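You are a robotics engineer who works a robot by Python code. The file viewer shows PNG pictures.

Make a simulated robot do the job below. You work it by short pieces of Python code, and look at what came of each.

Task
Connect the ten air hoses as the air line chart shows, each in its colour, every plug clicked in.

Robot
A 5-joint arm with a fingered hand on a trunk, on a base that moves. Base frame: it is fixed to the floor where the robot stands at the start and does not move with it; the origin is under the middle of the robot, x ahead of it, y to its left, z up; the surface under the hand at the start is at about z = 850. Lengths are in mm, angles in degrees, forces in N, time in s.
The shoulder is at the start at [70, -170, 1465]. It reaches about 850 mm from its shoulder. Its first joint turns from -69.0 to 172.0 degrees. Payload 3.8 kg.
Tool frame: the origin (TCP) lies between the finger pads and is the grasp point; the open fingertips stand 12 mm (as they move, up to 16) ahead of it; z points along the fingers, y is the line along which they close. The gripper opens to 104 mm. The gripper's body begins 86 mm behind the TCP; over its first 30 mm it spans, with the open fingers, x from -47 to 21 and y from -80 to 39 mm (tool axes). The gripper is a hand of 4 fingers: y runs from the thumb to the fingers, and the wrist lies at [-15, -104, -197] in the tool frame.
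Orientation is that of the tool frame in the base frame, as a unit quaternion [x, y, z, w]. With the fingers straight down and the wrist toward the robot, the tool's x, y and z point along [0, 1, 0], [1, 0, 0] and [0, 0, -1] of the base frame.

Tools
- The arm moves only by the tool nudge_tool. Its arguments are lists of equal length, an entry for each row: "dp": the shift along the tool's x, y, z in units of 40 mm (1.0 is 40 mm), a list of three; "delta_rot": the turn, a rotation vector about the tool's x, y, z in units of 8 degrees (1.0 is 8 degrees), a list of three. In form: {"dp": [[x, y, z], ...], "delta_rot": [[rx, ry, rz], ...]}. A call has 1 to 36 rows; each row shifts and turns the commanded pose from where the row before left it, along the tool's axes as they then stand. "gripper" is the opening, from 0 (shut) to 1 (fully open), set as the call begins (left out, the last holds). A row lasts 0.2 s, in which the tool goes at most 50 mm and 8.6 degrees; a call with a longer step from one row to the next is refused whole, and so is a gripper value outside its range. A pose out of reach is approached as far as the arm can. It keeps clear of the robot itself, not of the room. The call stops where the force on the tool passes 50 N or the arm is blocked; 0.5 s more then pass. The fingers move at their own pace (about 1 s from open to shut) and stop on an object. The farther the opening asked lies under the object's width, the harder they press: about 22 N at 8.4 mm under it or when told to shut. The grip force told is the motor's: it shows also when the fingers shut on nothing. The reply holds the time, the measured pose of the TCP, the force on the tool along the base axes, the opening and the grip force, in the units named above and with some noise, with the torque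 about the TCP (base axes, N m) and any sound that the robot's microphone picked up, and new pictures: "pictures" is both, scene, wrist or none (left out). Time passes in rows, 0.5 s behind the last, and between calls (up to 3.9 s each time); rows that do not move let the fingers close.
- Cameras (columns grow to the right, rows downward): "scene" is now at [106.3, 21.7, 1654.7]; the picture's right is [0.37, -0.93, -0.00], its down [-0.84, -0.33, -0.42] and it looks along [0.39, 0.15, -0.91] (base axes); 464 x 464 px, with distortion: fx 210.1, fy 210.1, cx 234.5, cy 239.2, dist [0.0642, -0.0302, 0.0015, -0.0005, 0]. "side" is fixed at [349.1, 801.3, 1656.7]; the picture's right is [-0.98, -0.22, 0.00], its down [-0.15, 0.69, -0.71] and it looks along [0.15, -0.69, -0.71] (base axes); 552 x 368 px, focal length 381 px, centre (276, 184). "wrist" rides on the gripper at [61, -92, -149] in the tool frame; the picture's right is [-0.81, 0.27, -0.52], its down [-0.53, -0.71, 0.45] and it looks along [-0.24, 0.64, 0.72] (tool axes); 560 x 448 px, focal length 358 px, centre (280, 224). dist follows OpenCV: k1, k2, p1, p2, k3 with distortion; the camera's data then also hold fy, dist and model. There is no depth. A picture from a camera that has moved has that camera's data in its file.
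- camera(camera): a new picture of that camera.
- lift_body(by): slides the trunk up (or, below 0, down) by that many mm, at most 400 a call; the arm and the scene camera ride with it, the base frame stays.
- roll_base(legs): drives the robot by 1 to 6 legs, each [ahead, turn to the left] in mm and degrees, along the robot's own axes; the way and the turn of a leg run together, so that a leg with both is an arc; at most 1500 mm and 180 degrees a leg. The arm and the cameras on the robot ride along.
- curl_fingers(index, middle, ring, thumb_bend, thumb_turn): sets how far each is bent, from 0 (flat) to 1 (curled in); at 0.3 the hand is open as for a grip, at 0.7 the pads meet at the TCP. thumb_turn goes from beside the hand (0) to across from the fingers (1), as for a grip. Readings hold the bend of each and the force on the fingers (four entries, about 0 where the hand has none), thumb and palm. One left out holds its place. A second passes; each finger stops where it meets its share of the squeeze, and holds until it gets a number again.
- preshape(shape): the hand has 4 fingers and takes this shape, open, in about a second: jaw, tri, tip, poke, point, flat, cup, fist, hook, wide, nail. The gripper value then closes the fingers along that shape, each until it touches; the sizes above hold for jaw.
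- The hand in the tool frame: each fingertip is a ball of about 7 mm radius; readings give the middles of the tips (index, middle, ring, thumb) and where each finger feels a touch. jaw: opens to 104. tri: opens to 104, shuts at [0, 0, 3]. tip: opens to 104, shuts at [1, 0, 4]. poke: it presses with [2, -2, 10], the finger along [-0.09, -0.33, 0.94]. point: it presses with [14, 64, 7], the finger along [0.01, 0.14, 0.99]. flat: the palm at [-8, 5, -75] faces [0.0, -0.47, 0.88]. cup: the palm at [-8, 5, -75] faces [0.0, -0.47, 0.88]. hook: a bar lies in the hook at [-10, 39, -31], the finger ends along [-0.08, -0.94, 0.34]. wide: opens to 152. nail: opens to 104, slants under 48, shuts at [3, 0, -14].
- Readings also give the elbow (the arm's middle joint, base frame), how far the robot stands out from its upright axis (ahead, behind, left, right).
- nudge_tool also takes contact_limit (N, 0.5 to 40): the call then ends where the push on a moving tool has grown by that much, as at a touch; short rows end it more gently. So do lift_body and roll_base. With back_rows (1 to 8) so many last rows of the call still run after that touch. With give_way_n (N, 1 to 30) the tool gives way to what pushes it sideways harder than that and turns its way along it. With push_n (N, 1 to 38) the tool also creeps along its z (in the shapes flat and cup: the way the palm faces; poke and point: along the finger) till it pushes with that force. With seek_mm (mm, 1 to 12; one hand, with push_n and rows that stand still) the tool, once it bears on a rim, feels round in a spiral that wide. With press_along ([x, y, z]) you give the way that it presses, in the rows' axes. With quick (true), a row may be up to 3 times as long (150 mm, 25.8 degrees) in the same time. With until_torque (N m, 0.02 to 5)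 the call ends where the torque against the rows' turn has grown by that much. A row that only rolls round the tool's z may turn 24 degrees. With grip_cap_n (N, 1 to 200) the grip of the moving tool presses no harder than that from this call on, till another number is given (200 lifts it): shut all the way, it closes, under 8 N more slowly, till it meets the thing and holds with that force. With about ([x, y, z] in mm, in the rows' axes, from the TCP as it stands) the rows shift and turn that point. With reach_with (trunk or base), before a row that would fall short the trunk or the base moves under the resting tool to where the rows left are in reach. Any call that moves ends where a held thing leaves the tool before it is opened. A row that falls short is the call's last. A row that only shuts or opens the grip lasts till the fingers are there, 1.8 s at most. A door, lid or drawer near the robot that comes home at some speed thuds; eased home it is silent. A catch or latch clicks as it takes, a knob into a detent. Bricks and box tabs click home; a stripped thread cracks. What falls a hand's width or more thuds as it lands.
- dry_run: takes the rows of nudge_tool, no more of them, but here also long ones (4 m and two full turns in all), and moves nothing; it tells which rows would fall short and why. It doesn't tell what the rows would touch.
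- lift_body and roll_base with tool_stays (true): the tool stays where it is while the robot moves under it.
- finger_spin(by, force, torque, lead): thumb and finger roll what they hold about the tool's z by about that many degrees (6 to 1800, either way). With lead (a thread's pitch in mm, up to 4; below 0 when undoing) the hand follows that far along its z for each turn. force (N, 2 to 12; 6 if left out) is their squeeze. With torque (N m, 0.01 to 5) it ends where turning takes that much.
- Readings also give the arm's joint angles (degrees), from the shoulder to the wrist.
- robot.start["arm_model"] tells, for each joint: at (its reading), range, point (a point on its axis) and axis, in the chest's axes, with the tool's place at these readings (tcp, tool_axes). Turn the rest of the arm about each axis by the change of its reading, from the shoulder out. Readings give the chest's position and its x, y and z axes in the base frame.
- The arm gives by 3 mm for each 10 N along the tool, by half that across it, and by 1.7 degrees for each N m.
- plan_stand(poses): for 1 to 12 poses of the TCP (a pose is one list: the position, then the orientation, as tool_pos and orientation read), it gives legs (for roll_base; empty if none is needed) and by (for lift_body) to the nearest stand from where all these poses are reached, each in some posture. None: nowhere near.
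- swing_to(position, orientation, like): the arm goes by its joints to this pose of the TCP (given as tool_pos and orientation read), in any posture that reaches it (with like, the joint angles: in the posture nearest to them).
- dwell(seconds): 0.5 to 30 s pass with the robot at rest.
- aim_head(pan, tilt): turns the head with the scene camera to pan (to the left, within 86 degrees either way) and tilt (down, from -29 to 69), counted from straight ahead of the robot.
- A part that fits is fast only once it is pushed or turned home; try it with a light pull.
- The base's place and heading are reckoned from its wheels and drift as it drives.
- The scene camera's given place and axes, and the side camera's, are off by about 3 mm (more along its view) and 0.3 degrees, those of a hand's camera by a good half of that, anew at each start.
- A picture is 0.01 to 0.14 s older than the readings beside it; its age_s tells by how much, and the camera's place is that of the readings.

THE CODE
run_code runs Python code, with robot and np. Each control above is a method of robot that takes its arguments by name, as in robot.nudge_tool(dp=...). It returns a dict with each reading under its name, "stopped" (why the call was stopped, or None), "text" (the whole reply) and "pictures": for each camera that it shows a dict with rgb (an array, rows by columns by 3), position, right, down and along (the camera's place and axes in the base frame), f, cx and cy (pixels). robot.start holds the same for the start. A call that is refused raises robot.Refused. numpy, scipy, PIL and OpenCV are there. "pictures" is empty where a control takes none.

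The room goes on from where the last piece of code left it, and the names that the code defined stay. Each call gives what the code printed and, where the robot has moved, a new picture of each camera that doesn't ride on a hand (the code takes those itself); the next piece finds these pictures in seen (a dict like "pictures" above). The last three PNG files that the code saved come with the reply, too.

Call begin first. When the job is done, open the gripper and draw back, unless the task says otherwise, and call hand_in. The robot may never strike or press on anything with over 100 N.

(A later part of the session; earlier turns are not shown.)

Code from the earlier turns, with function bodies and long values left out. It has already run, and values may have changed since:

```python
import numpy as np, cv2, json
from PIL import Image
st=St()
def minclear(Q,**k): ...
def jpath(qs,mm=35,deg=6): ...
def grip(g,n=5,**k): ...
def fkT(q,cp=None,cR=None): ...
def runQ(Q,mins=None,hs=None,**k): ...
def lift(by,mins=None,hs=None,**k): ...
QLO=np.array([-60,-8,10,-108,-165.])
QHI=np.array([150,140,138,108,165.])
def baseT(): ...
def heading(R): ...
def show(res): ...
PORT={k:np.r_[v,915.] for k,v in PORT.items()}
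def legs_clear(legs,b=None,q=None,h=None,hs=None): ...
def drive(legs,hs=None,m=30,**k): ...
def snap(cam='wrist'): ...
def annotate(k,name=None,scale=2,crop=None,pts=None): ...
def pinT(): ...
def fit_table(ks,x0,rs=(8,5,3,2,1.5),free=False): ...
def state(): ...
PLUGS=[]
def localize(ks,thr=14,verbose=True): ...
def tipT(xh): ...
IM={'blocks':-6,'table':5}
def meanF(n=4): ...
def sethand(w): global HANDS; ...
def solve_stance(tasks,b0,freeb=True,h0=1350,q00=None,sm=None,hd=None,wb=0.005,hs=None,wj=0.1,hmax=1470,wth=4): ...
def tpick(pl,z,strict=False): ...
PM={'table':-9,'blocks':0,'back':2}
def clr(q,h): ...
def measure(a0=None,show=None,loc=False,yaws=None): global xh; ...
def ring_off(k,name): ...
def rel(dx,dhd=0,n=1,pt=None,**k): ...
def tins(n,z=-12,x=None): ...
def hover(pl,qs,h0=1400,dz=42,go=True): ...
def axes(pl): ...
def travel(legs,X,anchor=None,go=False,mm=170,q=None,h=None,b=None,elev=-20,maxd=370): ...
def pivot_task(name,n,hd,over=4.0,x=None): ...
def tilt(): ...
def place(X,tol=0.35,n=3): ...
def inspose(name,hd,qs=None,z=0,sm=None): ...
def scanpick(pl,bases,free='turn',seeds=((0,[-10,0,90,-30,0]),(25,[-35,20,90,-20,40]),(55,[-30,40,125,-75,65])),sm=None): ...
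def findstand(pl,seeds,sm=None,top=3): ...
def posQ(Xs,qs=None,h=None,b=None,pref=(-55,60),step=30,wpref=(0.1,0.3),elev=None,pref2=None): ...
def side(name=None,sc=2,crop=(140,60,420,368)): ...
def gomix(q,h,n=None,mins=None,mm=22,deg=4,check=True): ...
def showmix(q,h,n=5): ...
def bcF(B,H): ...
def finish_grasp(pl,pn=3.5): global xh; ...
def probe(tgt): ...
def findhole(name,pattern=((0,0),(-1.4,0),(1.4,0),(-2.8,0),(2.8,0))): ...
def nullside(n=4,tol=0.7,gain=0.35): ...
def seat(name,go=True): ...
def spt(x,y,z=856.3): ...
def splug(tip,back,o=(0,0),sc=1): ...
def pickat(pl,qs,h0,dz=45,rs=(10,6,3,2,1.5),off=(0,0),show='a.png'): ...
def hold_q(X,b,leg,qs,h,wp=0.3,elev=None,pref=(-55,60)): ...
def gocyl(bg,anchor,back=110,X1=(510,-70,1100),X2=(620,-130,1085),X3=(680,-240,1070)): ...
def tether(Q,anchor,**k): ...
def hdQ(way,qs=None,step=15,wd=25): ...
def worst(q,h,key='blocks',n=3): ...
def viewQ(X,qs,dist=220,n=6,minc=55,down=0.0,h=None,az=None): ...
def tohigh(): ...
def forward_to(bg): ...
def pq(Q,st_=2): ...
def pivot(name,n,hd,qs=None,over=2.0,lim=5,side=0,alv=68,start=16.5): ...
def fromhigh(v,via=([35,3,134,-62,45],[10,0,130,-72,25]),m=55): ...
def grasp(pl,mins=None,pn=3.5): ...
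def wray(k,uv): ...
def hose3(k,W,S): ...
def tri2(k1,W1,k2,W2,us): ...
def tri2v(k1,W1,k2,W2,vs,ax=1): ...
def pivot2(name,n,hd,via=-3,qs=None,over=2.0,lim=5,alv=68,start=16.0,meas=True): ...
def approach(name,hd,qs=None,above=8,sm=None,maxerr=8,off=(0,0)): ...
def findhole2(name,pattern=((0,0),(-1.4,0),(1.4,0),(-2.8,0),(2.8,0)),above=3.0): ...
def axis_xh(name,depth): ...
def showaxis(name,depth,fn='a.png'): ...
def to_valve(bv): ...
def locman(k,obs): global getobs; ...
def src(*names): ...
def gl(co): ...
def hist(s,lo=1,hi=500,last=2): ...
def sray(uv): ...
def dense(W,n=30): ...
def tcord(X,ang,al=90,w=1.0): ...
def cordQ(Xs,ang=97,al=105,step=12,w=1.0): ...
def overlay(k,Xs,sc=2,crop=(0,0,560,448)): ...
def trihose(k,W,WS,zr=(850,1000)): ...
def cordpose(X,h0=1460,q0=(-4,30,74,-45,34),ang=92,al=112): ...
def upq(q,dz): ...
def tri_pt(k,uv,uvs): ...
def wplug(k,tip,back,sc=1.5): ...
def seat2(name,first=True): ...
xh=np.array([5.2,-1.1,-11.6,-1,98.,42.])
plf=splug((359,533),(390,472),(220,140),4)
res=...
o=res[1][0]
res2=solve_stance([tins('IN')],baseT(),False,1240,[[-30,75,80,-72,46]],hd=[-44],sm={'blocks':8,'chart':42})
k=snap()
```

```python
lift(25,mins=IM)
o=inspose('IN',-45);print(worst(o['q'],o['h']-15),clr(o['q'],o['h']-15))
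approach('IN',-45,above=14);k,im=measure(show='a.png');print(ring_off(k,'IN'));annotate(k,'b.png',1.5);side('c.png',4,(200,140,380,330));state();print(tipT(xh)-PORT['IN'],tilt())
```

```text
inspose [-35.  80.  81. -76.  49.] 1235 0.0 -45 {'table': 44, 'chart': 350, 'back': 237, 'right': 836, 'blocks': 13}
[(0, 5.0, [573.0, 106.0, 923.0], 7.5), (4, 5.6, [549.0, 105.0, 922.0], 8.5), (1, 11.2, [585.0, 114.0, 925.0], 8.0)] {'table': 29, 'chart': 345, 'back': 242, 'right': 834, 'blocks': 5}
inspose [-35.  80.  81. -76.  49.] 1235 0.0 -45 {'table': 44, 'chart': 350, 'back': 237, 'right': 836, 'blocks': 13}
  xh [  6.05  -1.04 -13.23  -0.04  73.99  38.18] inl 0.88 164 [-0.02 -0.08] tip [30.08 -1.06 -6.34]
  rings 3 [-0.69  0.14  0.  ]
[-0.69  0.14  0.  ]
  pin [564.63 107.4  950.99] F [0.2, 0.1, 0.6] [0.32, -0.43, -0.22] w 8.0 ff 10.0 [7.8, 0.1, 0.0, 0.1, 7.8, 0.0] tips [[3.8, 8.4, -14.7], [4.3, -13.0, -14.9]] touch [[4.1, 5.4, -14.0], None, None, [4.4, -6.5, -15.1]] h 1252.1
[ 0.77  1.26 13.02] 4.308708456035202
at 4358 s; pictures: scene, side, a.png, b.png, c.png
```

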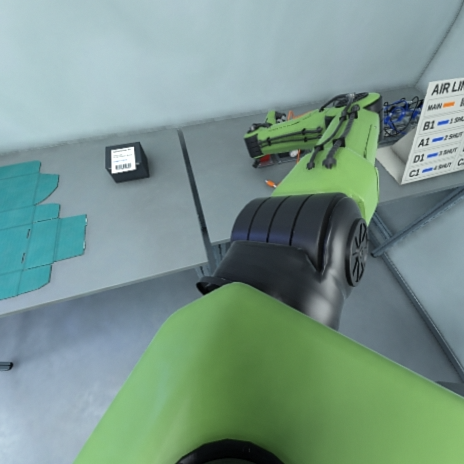

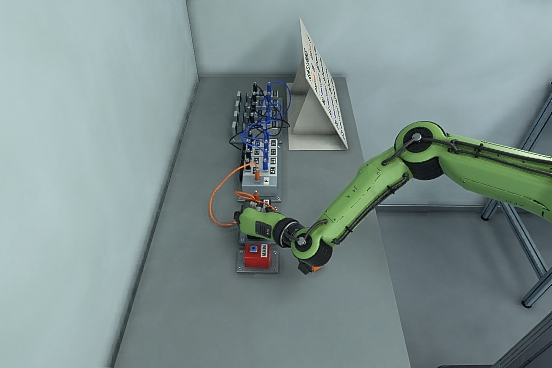

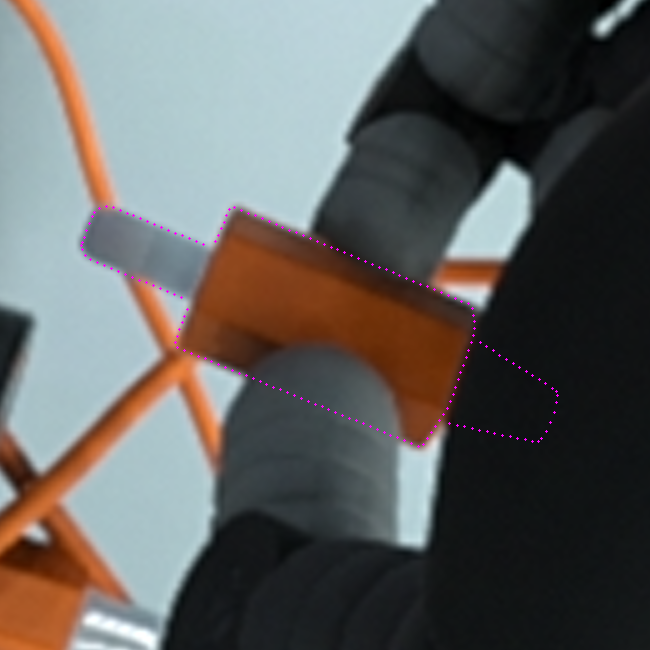

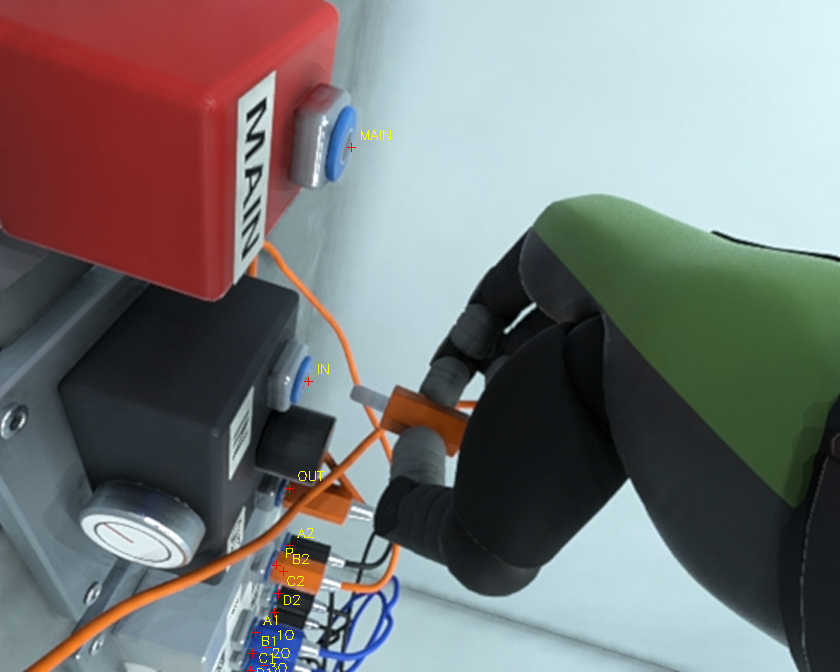

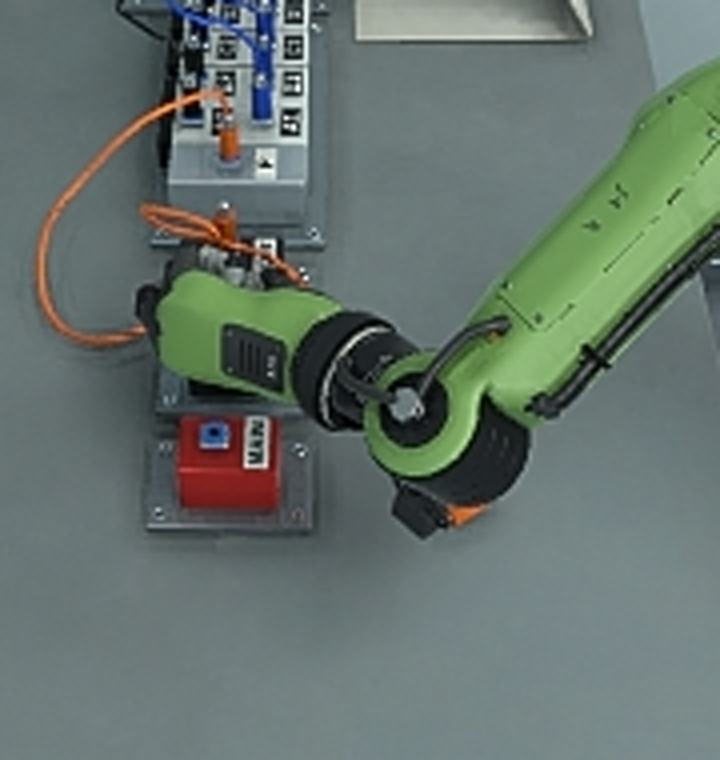

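```python
place(PORT['IN']+[-0.7,0.1,13]);lift(PORT['IN'][2]+6-tipT(xh)[2],mins=IM)
print(findhole('IN'));state();print(worst(st.q,st.cp[2]-10),clr(st.q,st.cp[2]-10))
k=snap();Image.fromarray(annotate(k,None,5,(180,190,330,330))).save('a.png')
```

```text
xh [  5.67  -1.1  -13.26   0.63  71.04  39.33] inl 0.91 159 [-0.01 -0.08] tip [29.31 -0.83 -5.14]
  rings 3 [-0.84  0.04  0.  ]
  xh [  4.81  -1.14 -13.31  -4.09  69.61  39.58] inl 0.87 156 [-0.01 -0.1 ] tip [28.18 -2.92 -4.62]
  rings 2 [-0.63 -0.01  0.  ]
 try 0 0 resid [-0.22 -0.17] z -4.67 True
(True, array([563.87, 107.54, 909.47]))
  pin [565.17 108.2  932.19] F [-0.4, 0.0, 0.9] None w 8.2 ff 10.2 [8.7, 0.0, 0.1, 0.0, 8.6, 0.0] tips [[3.0, 9.9, -13.9], [2.0, -12.8, -15.3]] touch [[4.2, 5.5, -13.8], None, None, [3.1, -7.0, -15.0]] h 1234.8
[(4, 4.7, [553.0, 108.0, 923.0], 8.5), (0, 6.6, [577.0, 108.0, 923.0], 7.5), (5, 13.1, [535.0, 114.0, 924.0], 11.0)] {'table': 38, 'chart': 349, 'back': 236, 'right': 837, 'blocks': 5}
at 4367 s; pictures: scene, side, a.png
```

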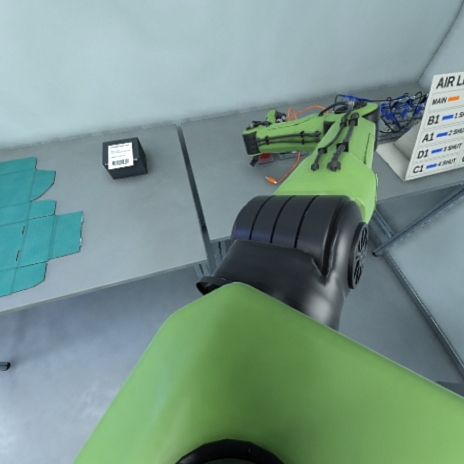

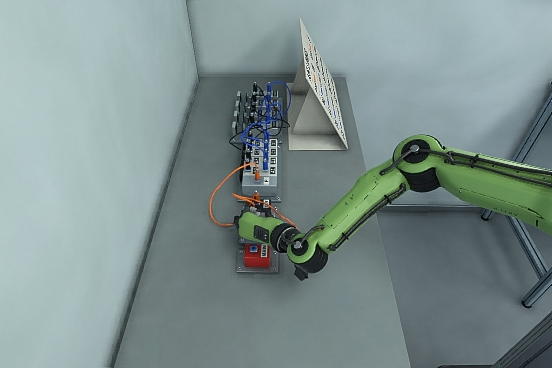

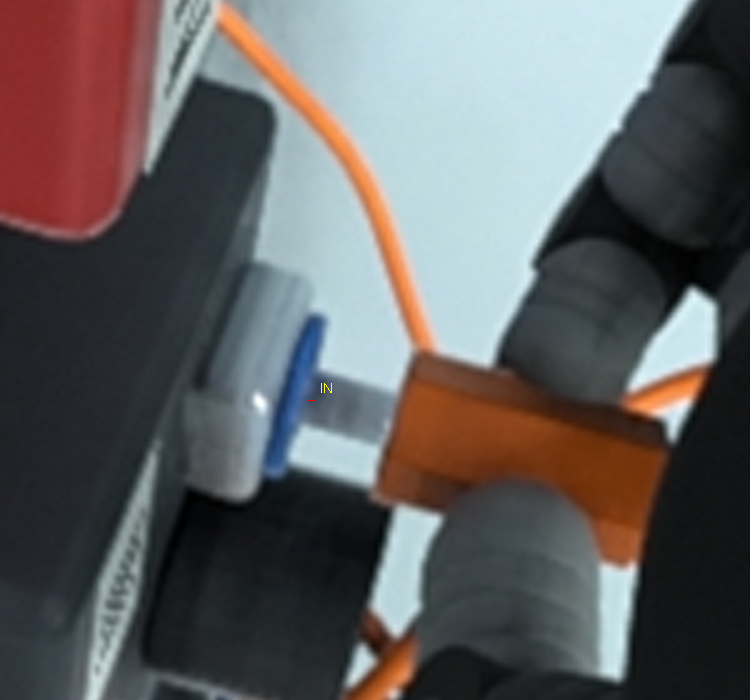

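```python
print(seat('IN'),PLUGS);state()
```

```text
[ 0.48  1.06 -4.42] [-0.07 -1.02  3.58] [11.4, 10.5] 7.6 [5.5, 5.7, -13.0] [4.8, -7.3, -12.8] 
   [ 0.02  0.65 -5.37] [ 0.24 -0.8   2.99] [11.0, 10.5] 7.6 [6.2, 5.4, -13.1] [5.0, -6.7, -13.6] 
   [-0.61 -0.23 -5.45] [ 0.31 -0.23  5.42] [11.0, 10.4] 7.6 [5.4, 6.2, -12.5] [4.7, -7.1, -13.8] 
   [-0.54 -0.14 -5.59] [-0.51 -0.97  5.76] [11.2, 10.4] 7.6 [6.0, 6.1, -13.0] [5.0, -7.0, -13.8] 
   [-0.77 -0.12 -7.05] [-0.73  0.04  5.89] [10.7, 11.8] 7.9 [4.0, 6.1, -13.7] [3.8, -7.1, -14.4] 
   [-0.35  0.29 -8.33] [-1.19 -0.42  7.61] [11.4, 11.8] 7.9 [4.6, 5.3, -14.8] [4.5, -7.0, -14.5] 
  null [-1.07 -0.62  8.06] [563.54 107.78 927.97]
   [-2.06 -0.72 -9.28] [-0.26 -0.32  8.36] [14.2, 12.7] 8.0 [4.1, 6.2, -13.9] [4.4, -7.6, -15.0] 
   [-1.52 -0.27 -9.66] [ 0.6  -0.39  9.49] [15.2, 12.4] 7.6 [4.3, 5.6, -13.4] [3.7, -6.9, -14.5] 
   [ -1.14   0.35 -13.  ] [ 1.55 -0.2   8.64] [15.2, 12.1] 7.5 [3.9, 6.6, -13.0] [3.4, -6.9, -15.3] 
   [ -0.69   0.2  -13.99] [-0.13  0.05  8.93] [14.4, 12.9] 7.5 [4.1, 6.3, -13.0] [3.2, -6.5, -15.4] 
   >> ['heard: snap']
   [ -0.11   1.19 -15.14] [ 1.21 -0.44  9.66] [15.2, 12.2] 7.5 [4.0, 5.9, -13.4] [2.2, -6.7, -14.8] snap
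  pull [ 2.65  1.71 -2.56] rose 5.0 [16.5, 11.8] 7.8
  left [-0.12  0.31  0.3 ]
True ['D2', 'D1', '3S', '3O', 'C2', 'C1', '4S', '4O', 'B2', 'B1', '1S', '1O', 'A2', 'A1', '2S', '2O', 'P', 'OUT', 'IN']
  pin [563.56 133.42 966.46] F [0.1, 0.0, 0.2] [0.51, -0.27, -0.26] w 28.0 ff 0.0 [0.2, 0.0, 0.0, 0.0, 0.0, 0.1] tips [[2.5, 21.1, -13.9], [2.7, -21.7, -14.9]] touch None h 1266.5
at 4404 s; pictures: scene, side, a.png, b.png
```

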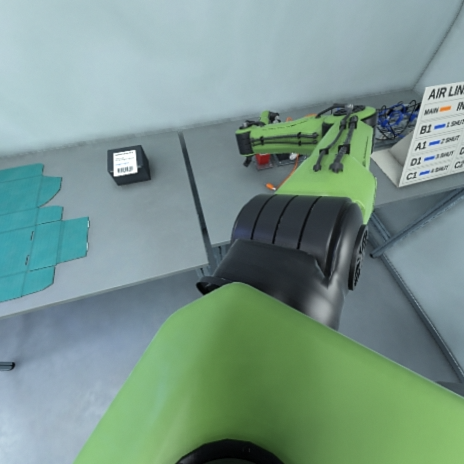

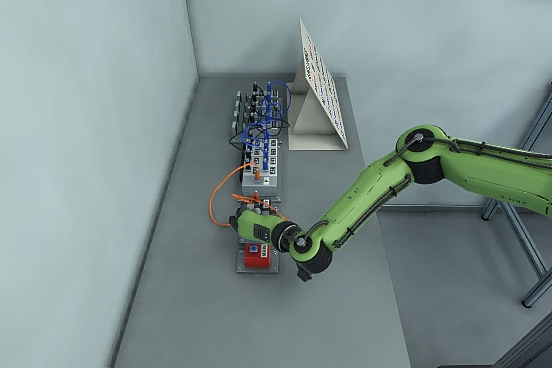

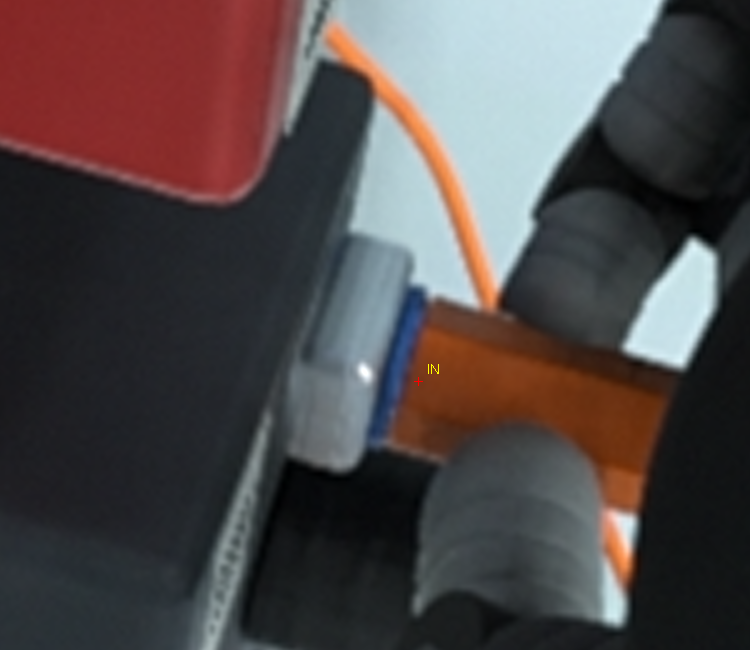

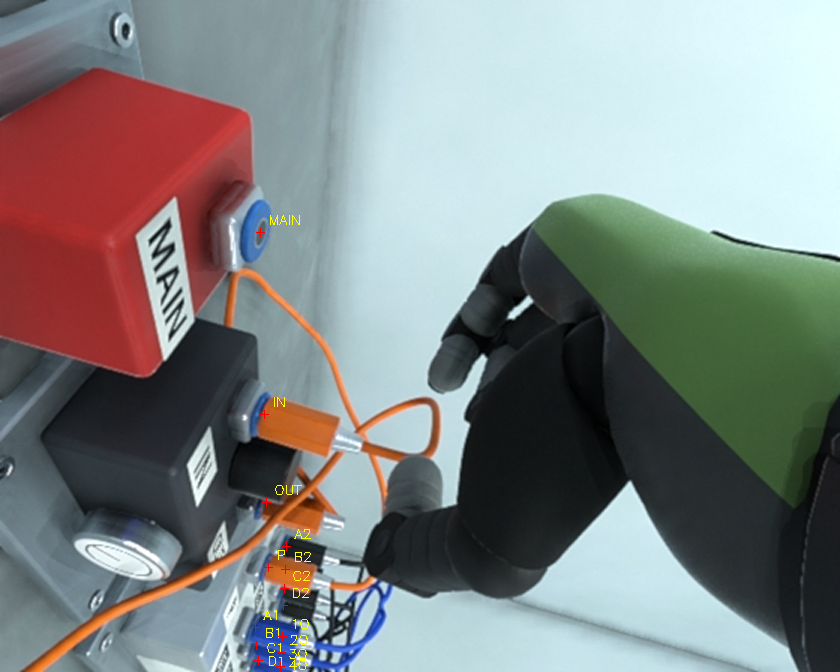

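```python
Image.fromarray(annotate(k,None,6,(130,230,260,340))).save('b.png')
rel([0,25,5],n=3);lift(110,mins=IM);print(meanF(3))
grip(0.215,3);sethand(22)
side('a.png',4,(200,140,380,330));state()
```

```text
[ 0.08  0.01 -0.19]
  pin [ 563.5   158.87 1082.1 ] F [0.4, -0.1, 0.5] [-0.1, 0.13, 0.28] w 22.4 ff 0.0 [0.0, 0.0, 0.1, 0.1, 0.0, 0.0] tips [[3.7, 18.0, -14.0], [3.0, -18.8, -14.9]] touch None h 1379.3
at 4409 s; pictures: scene, side, b.png, a.png
```

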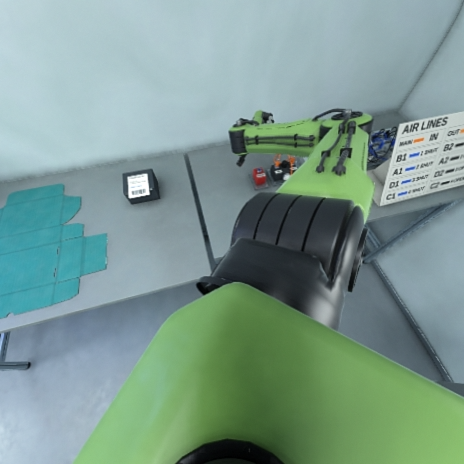

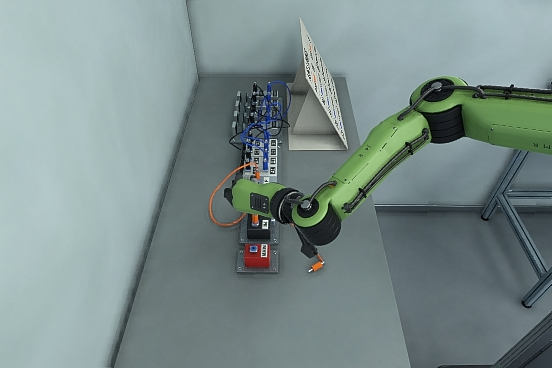

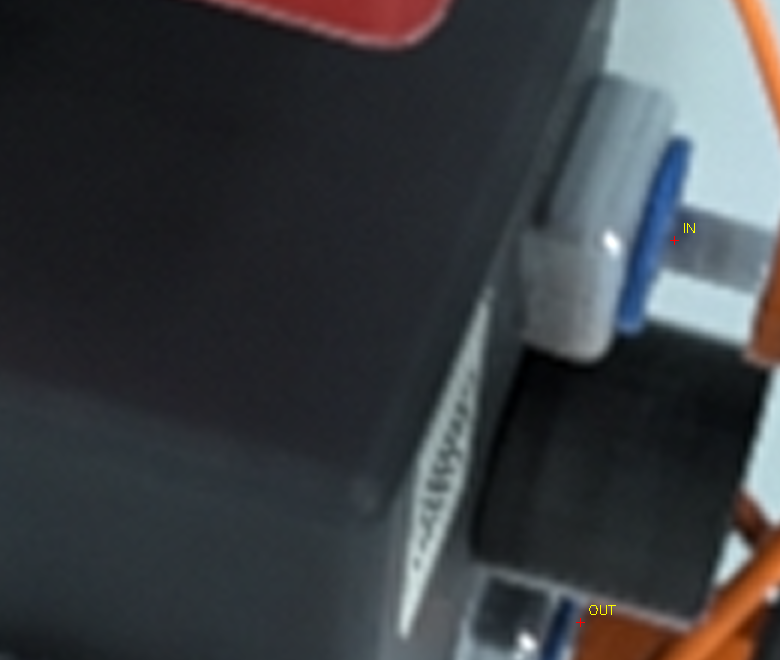

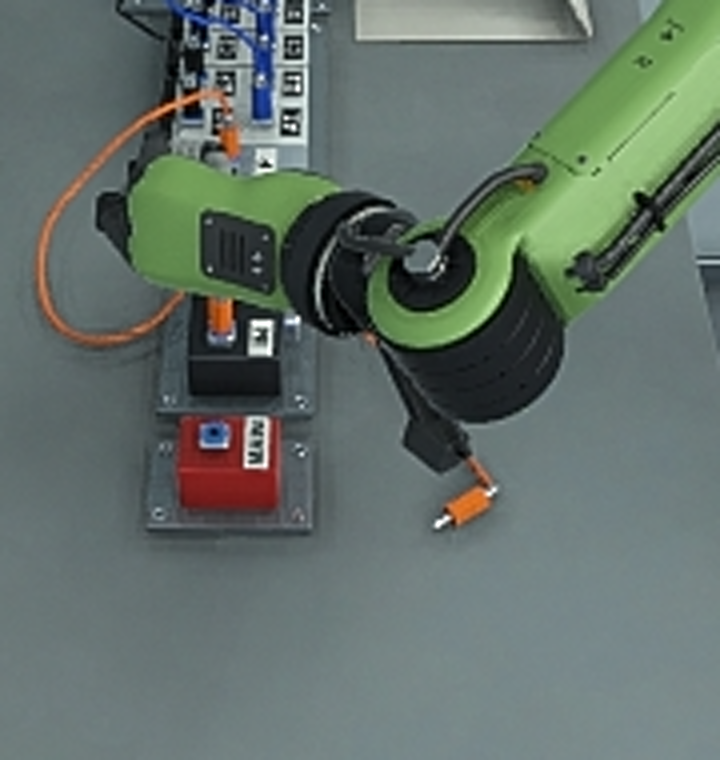

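```python
pl=splug((433,528),(497,489),(200,140),4);print(pl)
b=baseT()
scanpick(pl,[b[:2]],seeds=((30,[-11,38,84,-75,90]),(20,[0,37,83,-80,85]),(10,[10,37,83,-90,85]),(40,[-20,45,100,-90,95])))
findstand(pl,[([-174,456,25],[-5,37,84,-80,88]),([-200,480,20],[0,37,83,-85,85])])
```

```text
[412.87 202.85  34.76]
[-174.  456.   30.] 0.0 [ -5.  37.  84. -78.  89.] 1382 0.0 -55 [-1, 385, 402, 854, 50] 46.0
[-174.  456.   27.] 0.0 [ -2.  37.  91. -85.  85.] 1343 0.0 -55 [-1, 385, 402, 847, 50] 46.0
   [-174.  456.   25.] 0.0 [  0.  37.  94. -88.  82.] 1320 0.0 -55 [-1, 385, 402, 845, 50] 46.0
   [-200.  483.   22.] 0.0 [  8.  36.  89. -88.  75.] 1298 0.0 -55 [-1, 385, 402, 874, 50] 69.0
at 4409 s; pictures: none, as the robot has not moved
```

```python
print(QLO,QHI)
for th in (46.7,42,38,34,30):
    res=solve_stance([tpick(pl,857)],[b[0],b[1],th],False,1400,[[-15,40,80,-70,95]],hmax=1440,sm={'table':-9,'blocks':0});o=res[1][0];print(th,o['q'].round(),round(o['h']),round(o['err'],1),o['cl'])
print(legs_clear([[0,-15.]],h=1450))
```

```text
[ -64.   -8.   10. -108. -165.] [150. 140. 138. 108. 165.]
46.7 [-30.  46.  76. -50. 123.] 1440 14.1 {'table': -4, 'chart': 378, 'back': 404, 'right': 841, 'blocks': 52}
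42 [-19.  42.  75. -59. 111.] 1440 10.8 {'table': -4, 'chart': 383, 'back': 404, 'right': 855, 'blocks': 52}
38 [-10.  38.  72. -66.  99.] 1440 3.8 {'table': -2, 'chart': 386, 'back': 403, 'right': 872, 'blocks': 51}
34 [ -7.  37.  77. -70.  94.] 1420 0.0 {'table': -1, 'chart': 385, 'back': 402, 'right': 864, 'blocks': 50}
30 [ -5.  37.  85. -78.  89.] 1380 0.0 {'table': -1, 'chart': 385, 'back': 402, 'right': 853, 'blocks': 50}
{'table': 279.3263708944369, 'chart': 208.20906648502634, 'back': 230.31405225224967, 'right': 703.9901003742639, 'blocks': 199.72136074720527, 'base': 46.12881145905919}
at 4409 s; pictures: none, as the robot has not moved
```

```python
lift(1484-st.cp[2],mins=IM)
qh=np.array([-6,39,85,-77,88.]);P_=jpath([st.q,qh],22,4);print(minclear(P_));runQ(P_,mins={'blocks':40,'table':40})
print(pinT(),legs_clear([[0,-15.5]]))
drive([[0.,float(31-baseT()[2])]])
q,h=hover(pl,qh,1390,go=False);xd,yd=axes(pl);pv=pl.copy();pv[:2]-=10*xd[:2]
qv,hv=hover(pv,q,h,go=False);gomix(qv,hv+46,mins={'table':15,'blocks':20,'chart':30});meanF(3)
k=snap();localize([k]);x,info,im=fit_table([k],pl,rs=(16,10,6,3,2,1.5));print(x,info['inl']);Image.fromarray(im).save('a.png');annotate(k,'b.png',1.5);print(baseT())
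```

```text
{'table': 107, 'chart': 402, 'back': 235, 'right': 846, 'blocks': 123}
[461.84 366.73 967.69] {'table': 110.10545769039754, 'chart': 379.0586634258557, 'back': 338.50081325161716, 'right': 847.0997694948198, 'blocks': 91.37372805029206, 'base': 46.12881145905919}
t 4416.5 stop None | T [410.9  197.64 952.56] q [ -6.2  39.1  85.5 -77.5  88. ] h 1483.4 F [-0.2, -0.4, 0.6] w 22.5 ff 0.1 
   base [-177.36  455.56   30.74]
final [ -4.71  37.13  82.58 -76.41  89.63] 1387 {'al': 90.0, 'tilt': 0.0, 'yaw': 0.1} {'table': -2, 'chart': 385, 'back': 402, 'right': 856, 'blocks': 50} err 0.0
final [ -6.34  37.25  82.57 -75.1   90.62] 1395 {'al': 90.0, 'tilt': 0.0, 'yaw': 0.1} {'table': -1, 'chart': 378, 'back': 410, 'right': 852, 'blocks': 58} err 0.0
localize: too few 1
[413.01 202.68  33.94 856.29   0.03  -1.24] 0.84
[-177.46  455.58   30.84]
at 4419 s; pictures: scene, side, a.png, b.png
```

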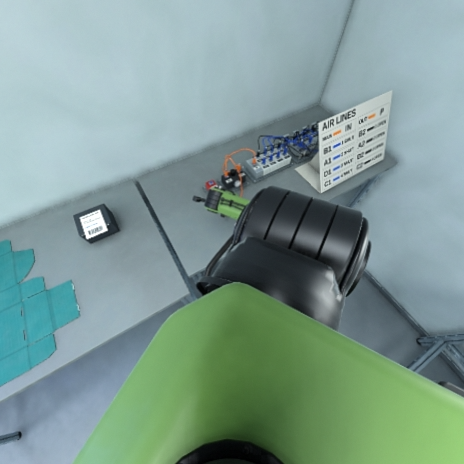

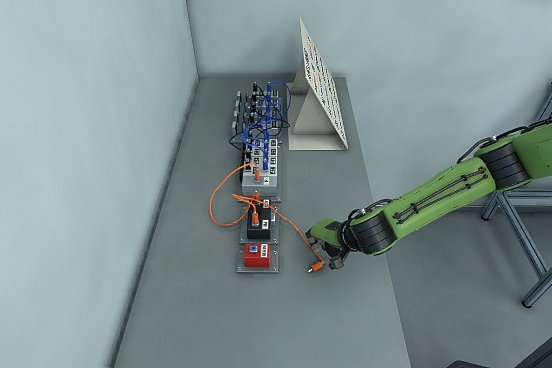

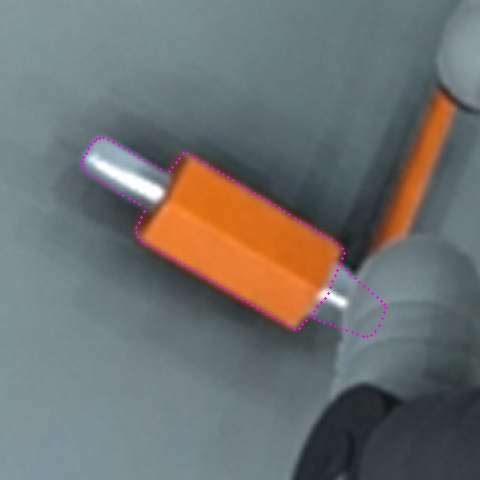

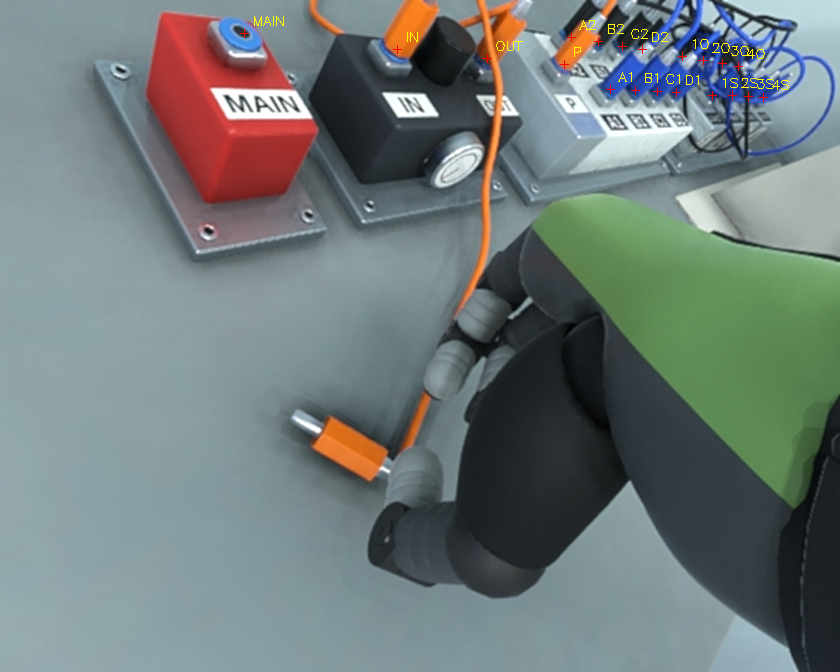

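```python
print(st.tips)
im=grasp(x[:3]+[0.3,0.2,0]);Image.fromarray(im).save('a.png');print(st.r['touch']);print(xh)
k=snap();annotate(k,'b.png',1.5)
```

```text
[[  3.7  18.  -14. ]
 [ -8.3  -4.2 -47.5]
 [-25.6  -7.8 -54.7]
 [  3.  -18.8 -14.9]]
err [-0.24 -0.24 -0.36] {'al': 89.5, 'tilt': 0.5, 'yaw': 1.0}
  pin [412.72 202.65 857.35] F [-0.1, 0.9, 2.3] None w 22.5 ff 0.0 [2.0, 0.1, 0.0, 0.0, 0.0, 0.1] tips [[2.3, 18.1, -14.2], [3.0, -18.8, -14.9]] touch [[4.9, 16.6, -7.4], None, None, None] h 1408.6
  pin [412.19 203.35 856.83] F [0.0, -0.7, 2.5] [0.07, -0.66, 3.39] w 11.0 ff 5.1 [5.3, 0.0, 0.1, 0.0, 4.5, 0.1] tips [[4.1, 11.0, -14.1], [2.8, -13.5, -15.0]] touch [[3.4, 8.1, -14.0], None, None, [2.6, -7.8, -13.0]] h 1408.6
  pin [413.86 203.08 869.38] F [-0.4, 0.2, -0.4] [-0.23, 0.22, 0.19] w 9.4 ff 10.1 [8.0, 0.1, 0.0, 0.0, 7.5, 0.0] tips [[3.3, 10.9, -13.3], [3.4, -13.7, -15.8]] touch [[3.6, 5.9, -14.7], None, None, [3.0, -7.3, -13.9]] h 1421.9
[  1.74  -0.66 -11.36  -0.12  92.57   2.87] 0.88
[[2.6, 7.0, -15.0], None, None, [3.6, -7.6, -13.4]]
[  1.74  -0.66 -11.36  -0.12  92.57   2.87]
at 4430 s; pictures: scene, side, a.png, b.png
```

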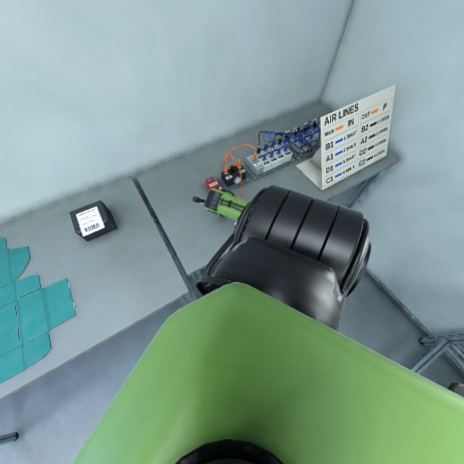

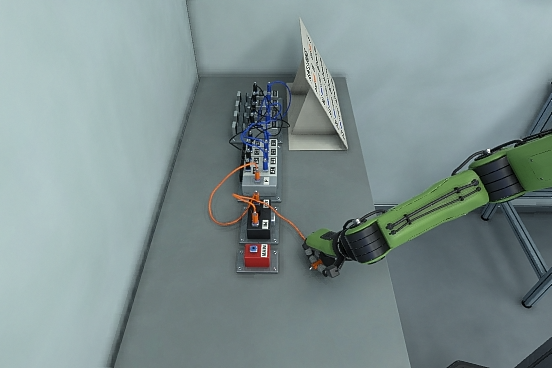

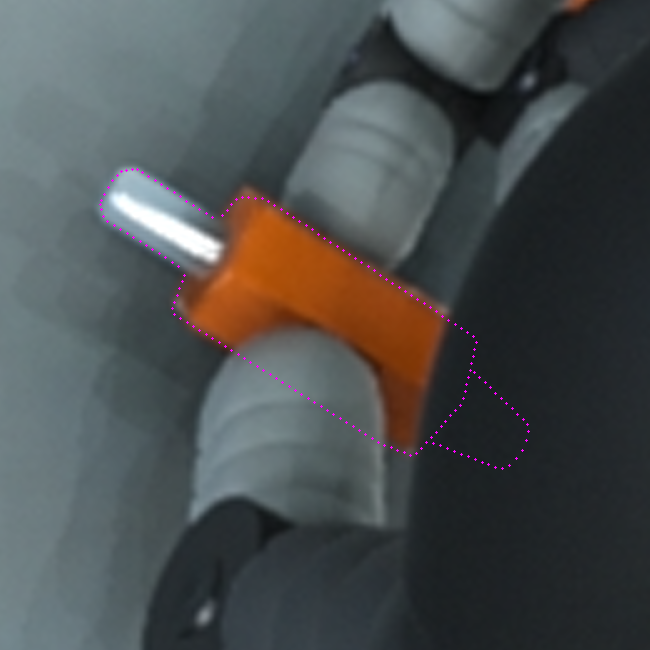

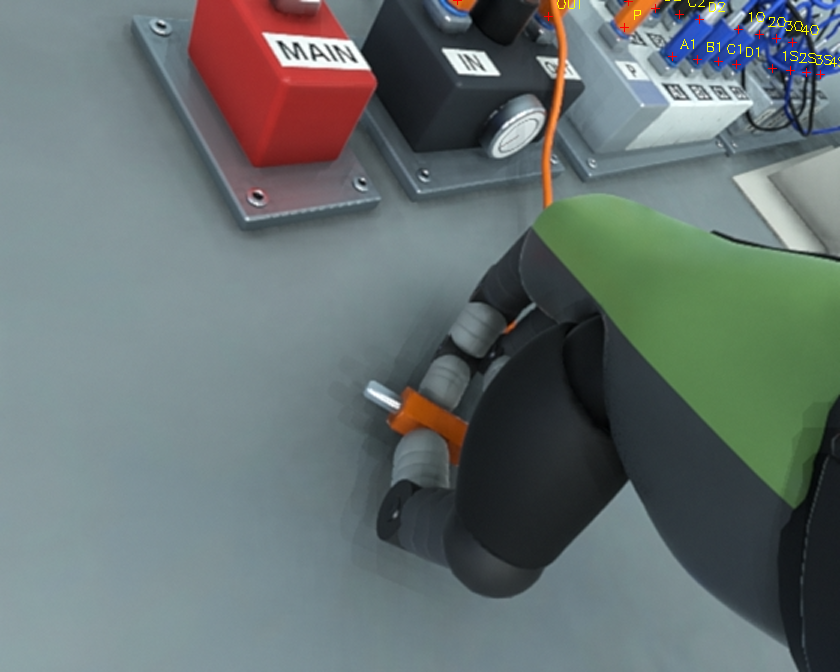

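```python
lift(1486-st.cp[2],mins=PM);sethand(10)
Q=posQ([(435,170,1000),(455,140,1090)],pref=(-85,60));print(minclear(Q),Q[-1].round());runQ(jpath(list(Q),18,4),contact_limit=2.0);print(st.r['stopped'],meanF(3));state()
side('a.png',4,(200,140,380,330));k=snap();annotate(k,'b.png',1.5)
travel([[0,15.6]],(470,170,1120),anchor='IN')
```

```text
{'table': 73, 'chart': 342, 'back': 348, 'right': 804, 'blocks': 87} [ -5.  53.  93. -86.  60.]
None [-0.07 -0.18  0.14]
  pin [ 454.56  140.62 1089.38] F [0.3, -0.8, 0.1] [-0.04, -0.19, 0.14] w 8.7 ff 9.4 [8.5, 0.0, 0.0, 0.0, 8.5, 0.0] tips [[3.7, 9.2, -14.5], [3.1, -13.4, -14.4]] touch [[2.9, 6.3, -14.6], None, None, [2.6, -8.6, -14.2]] h 1484.8
[0. 8.] [-33.  76. 105. -64.  60.] [ 450.  127. 1120.] [ 489.  215. 1120.] clr 193 tether 218 base 49
[0. 8.] [-46.  82. 103. -76.  59.] [ 451.  127. 1119.] [ 489.  215. 1119.] clr 188 tether 217 base 49
at 4440 s; pictures: scene, side, a.png, b.png
```

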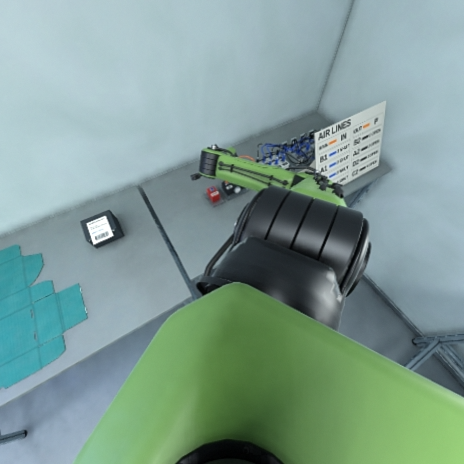

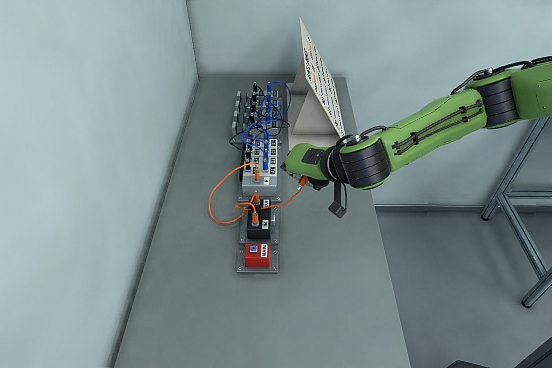

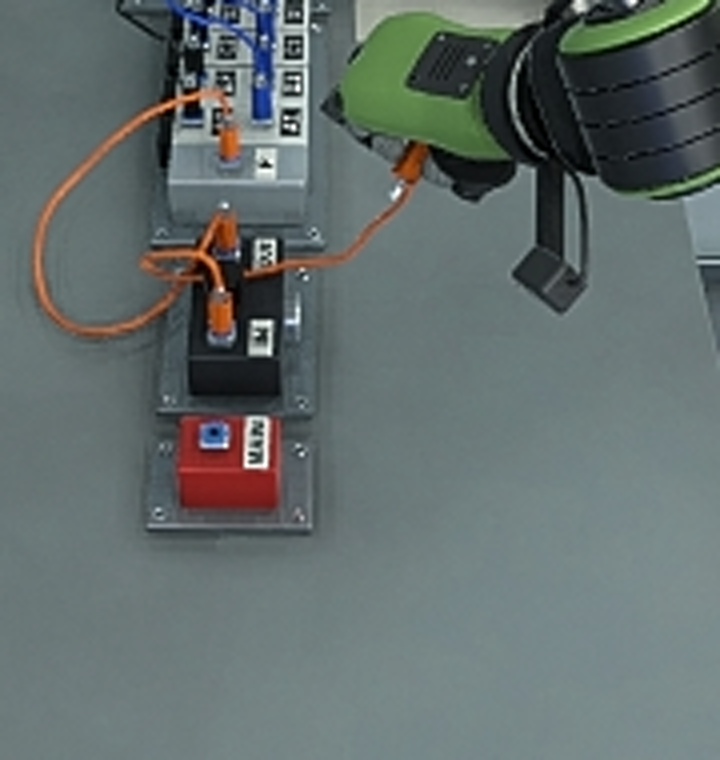

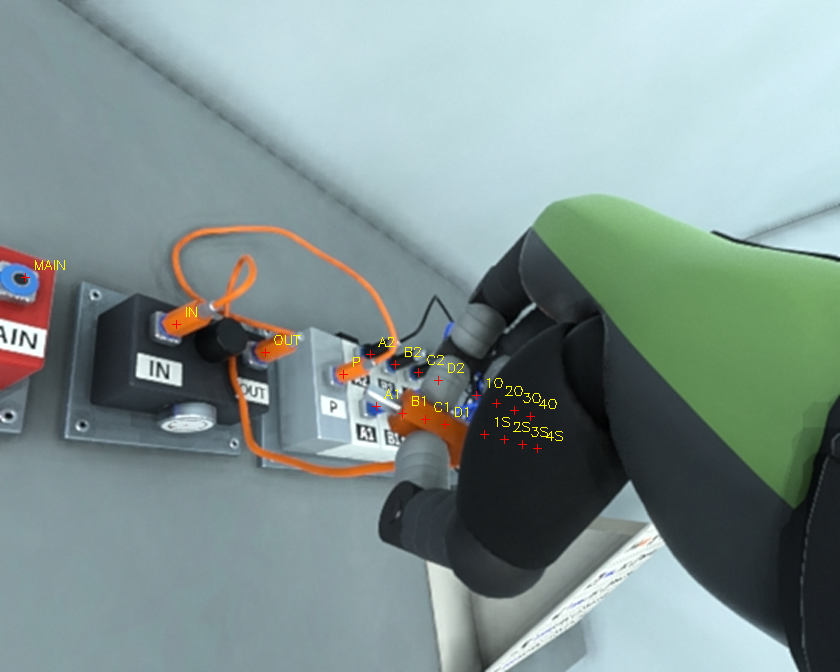

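```python
for X in [(490,80,1190),(520,-30,1170),(560,-70,1150),(620,-10,1160),(660,80,1160),(670,190,1100)]:
    for hh in (1484,1400):
        q1,P1,c=hold_q(np.array(X,float),baseT(),[0,0],st.q.copy(),hh);print(X,hh,q1.round(),P1[0].round(),round(c),round(np.linalg.norm(P1[0]-PORT['IN']-[0,0,36])),round(heading(fkT(q1)[1])))
```

```text
(490, 80, 1190) 1484 [-32.  83. 100. -71.  59.] [ 491.   80. 1189.] 244 256 -36
(490, 80, 1190) 1400 [-28.  89. 105. -88.  59.] [ 493.   80. 1189.] 244 255 -45
(520, -30, 1170) 1484 [-15.  72.  75. -60.  60.] [ 520.  -30. 1170.] 215 267 -49
(520, -30, 1170) 1400 [-25.  84.  83. -71.  59.] [ 521.  -30. 1169.] 213 267 -51
(560, -70, 1150) 1484 [ 13.  62.  47. -50.  60.] [ 559.  -69. 1150.] 182 271 -56
(560, -70, 1150) 1400 [ -1.  72.  63. -57.  60.] [ 560.  -70. 1150.] 186 271 -53
(620, -10, 1160) 1484 [ 28.  56.  40. -45.  61.] [ 617.   -9. 1161.] 201 250 -46
(620, -10, 1160) 1400 [ 20.  64.  57. -53.  60.] [ 619.  -10. 1160.] 198 251 -45
(660, 80, 1160) 1484 [ 35.  50.  41. -46.  61.] [ 657.   81. 1161.] 162 236 -37
(660, 80, 1160) 1400 [ 29.  56.  58. -53.  60.] [ 659.   80. 1160.] 162 236 -36
(670, 190, 1100) 1484 [ 39.  40.  38. -43.  61.] [ 667.  191. 1101.] 149 204 -27
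(670, 190, 1100) 1400 [ 32.  45.  58. -53.  60.] [ 669.  190. 1100.] 149 204 -26
at 4440 s; pictures: none, as the robot has not moved
```

```python
ims=[];wr=[]
for X in [(490,80,1190),(520,-30,1180),(555,-75,1170)]:
    q1,P1,c=hold_q(np.array(X,float),baseT(),[0,0],st.q.copy(),st.cp[2])
    if c<60: break
    runQ(jpath([st.q,q1],18,4),contact_limit=2);print(st.r['stopped'],pinT(),meanF(3),st.r['width']);ims.append(side(None,3.5,(190,70,320,260)))
    if st.r['stopped']: break
Image.fromarray(np.hstack(ims)).save('a.png');k=snap();annotate(k,'b.png',1.5)
```

```text
None [ 491.16   82.05 1189.06] [ 0.05  0.   -0.07] 8.0
None [ 518.45  -27.68 1181.56] [ 0.07 -0.09 -0.35] 8.7
None [ 554.3   -70.77 1166.49] [-0.15  0.12 -0.18] 8.0
at 4458 s; pictures: scene, side, a.png, b.png
```

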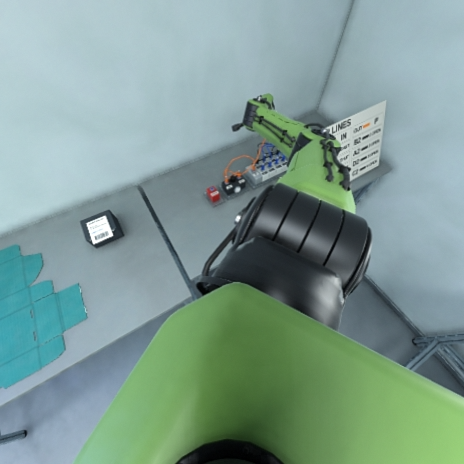

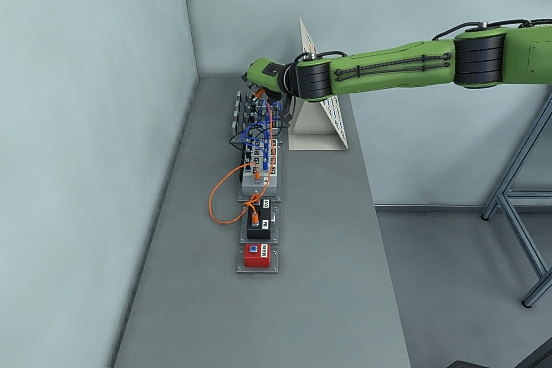

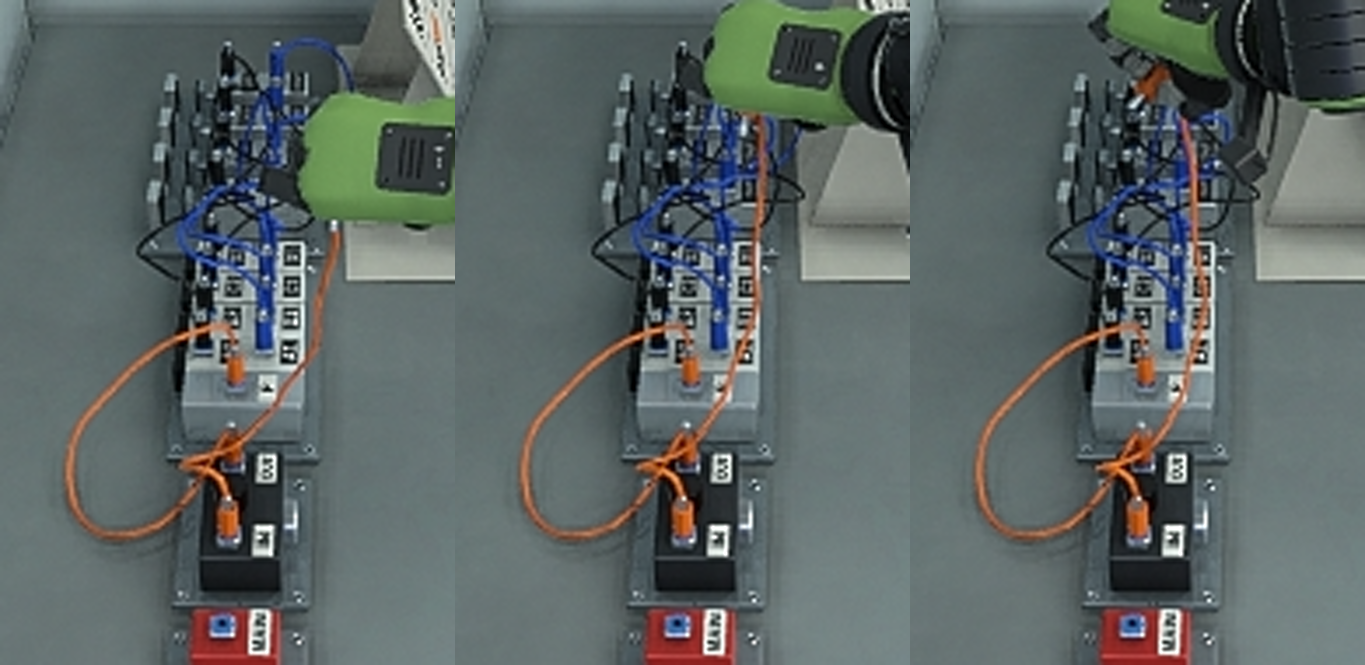

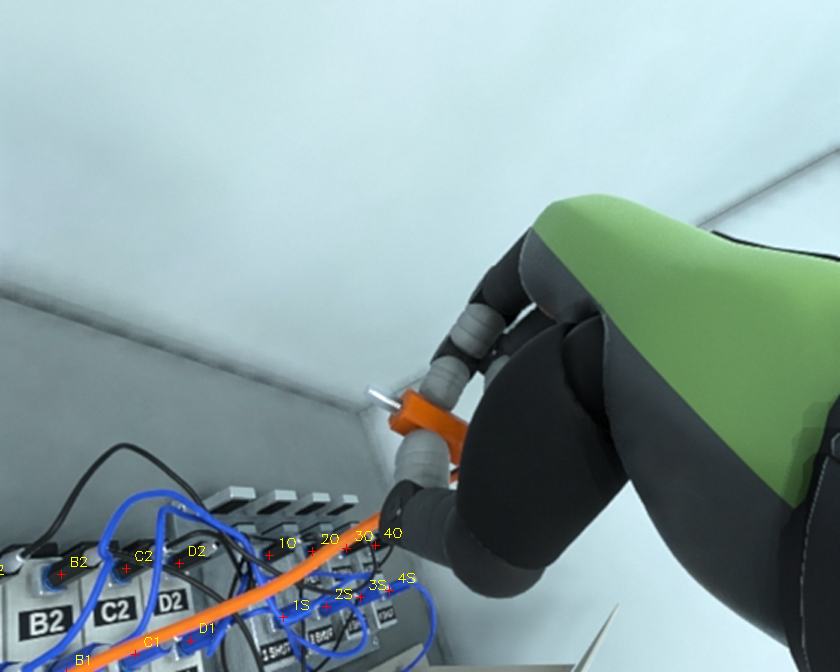

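```python
lift(1400-st.cp[2]+84-84,mins=IM) if False else None
ims=[]
for X in [(610,-60,1185),(665,10,1195),(700,100,1190)]:
    q1,P1,c=hold_q(np.array(X,float),baseT(),[0,0],st.q.copy(),st.cp[2]);print(q1.round(),P1[0].round(),round(c))
    if c<60: break
    runQ(jpath([st.q,q1],18,4),contact_limit=1.8);print(st.r['stopped'],pinT(),meanF(3),st.r['width']);ims.append(side(None,3.5,(170,70,300,260)))
    if st.r['stopped']: break
Image.fromarray(np.hstack(ims)).save('a.png');k=snap();annotate(k,'b.png',1.5)
```

```text
[ 31.  60.  34. -42.  60.] [ 608.  -59. 1186.] 214
None [ 608.07  -55.2  1184.51] [ 0.06 -0.22  0.03] 7.9
[ 42.  55.  30. -37.  61.] [ 661.   12. 1196.] 164
None [ 661.05   13.65 1196.27] [ 0.08 -0.12 -0.01] 7.8
[ 48.  48.  29. -37.  61.] [ 696.  101. 1191.] 128
None [ 694.78  103.66 1190.71] [ 0.12  0.05 -0.07] 7.8
at 4473 s; pictures: scene, side, a.png, b.png
```

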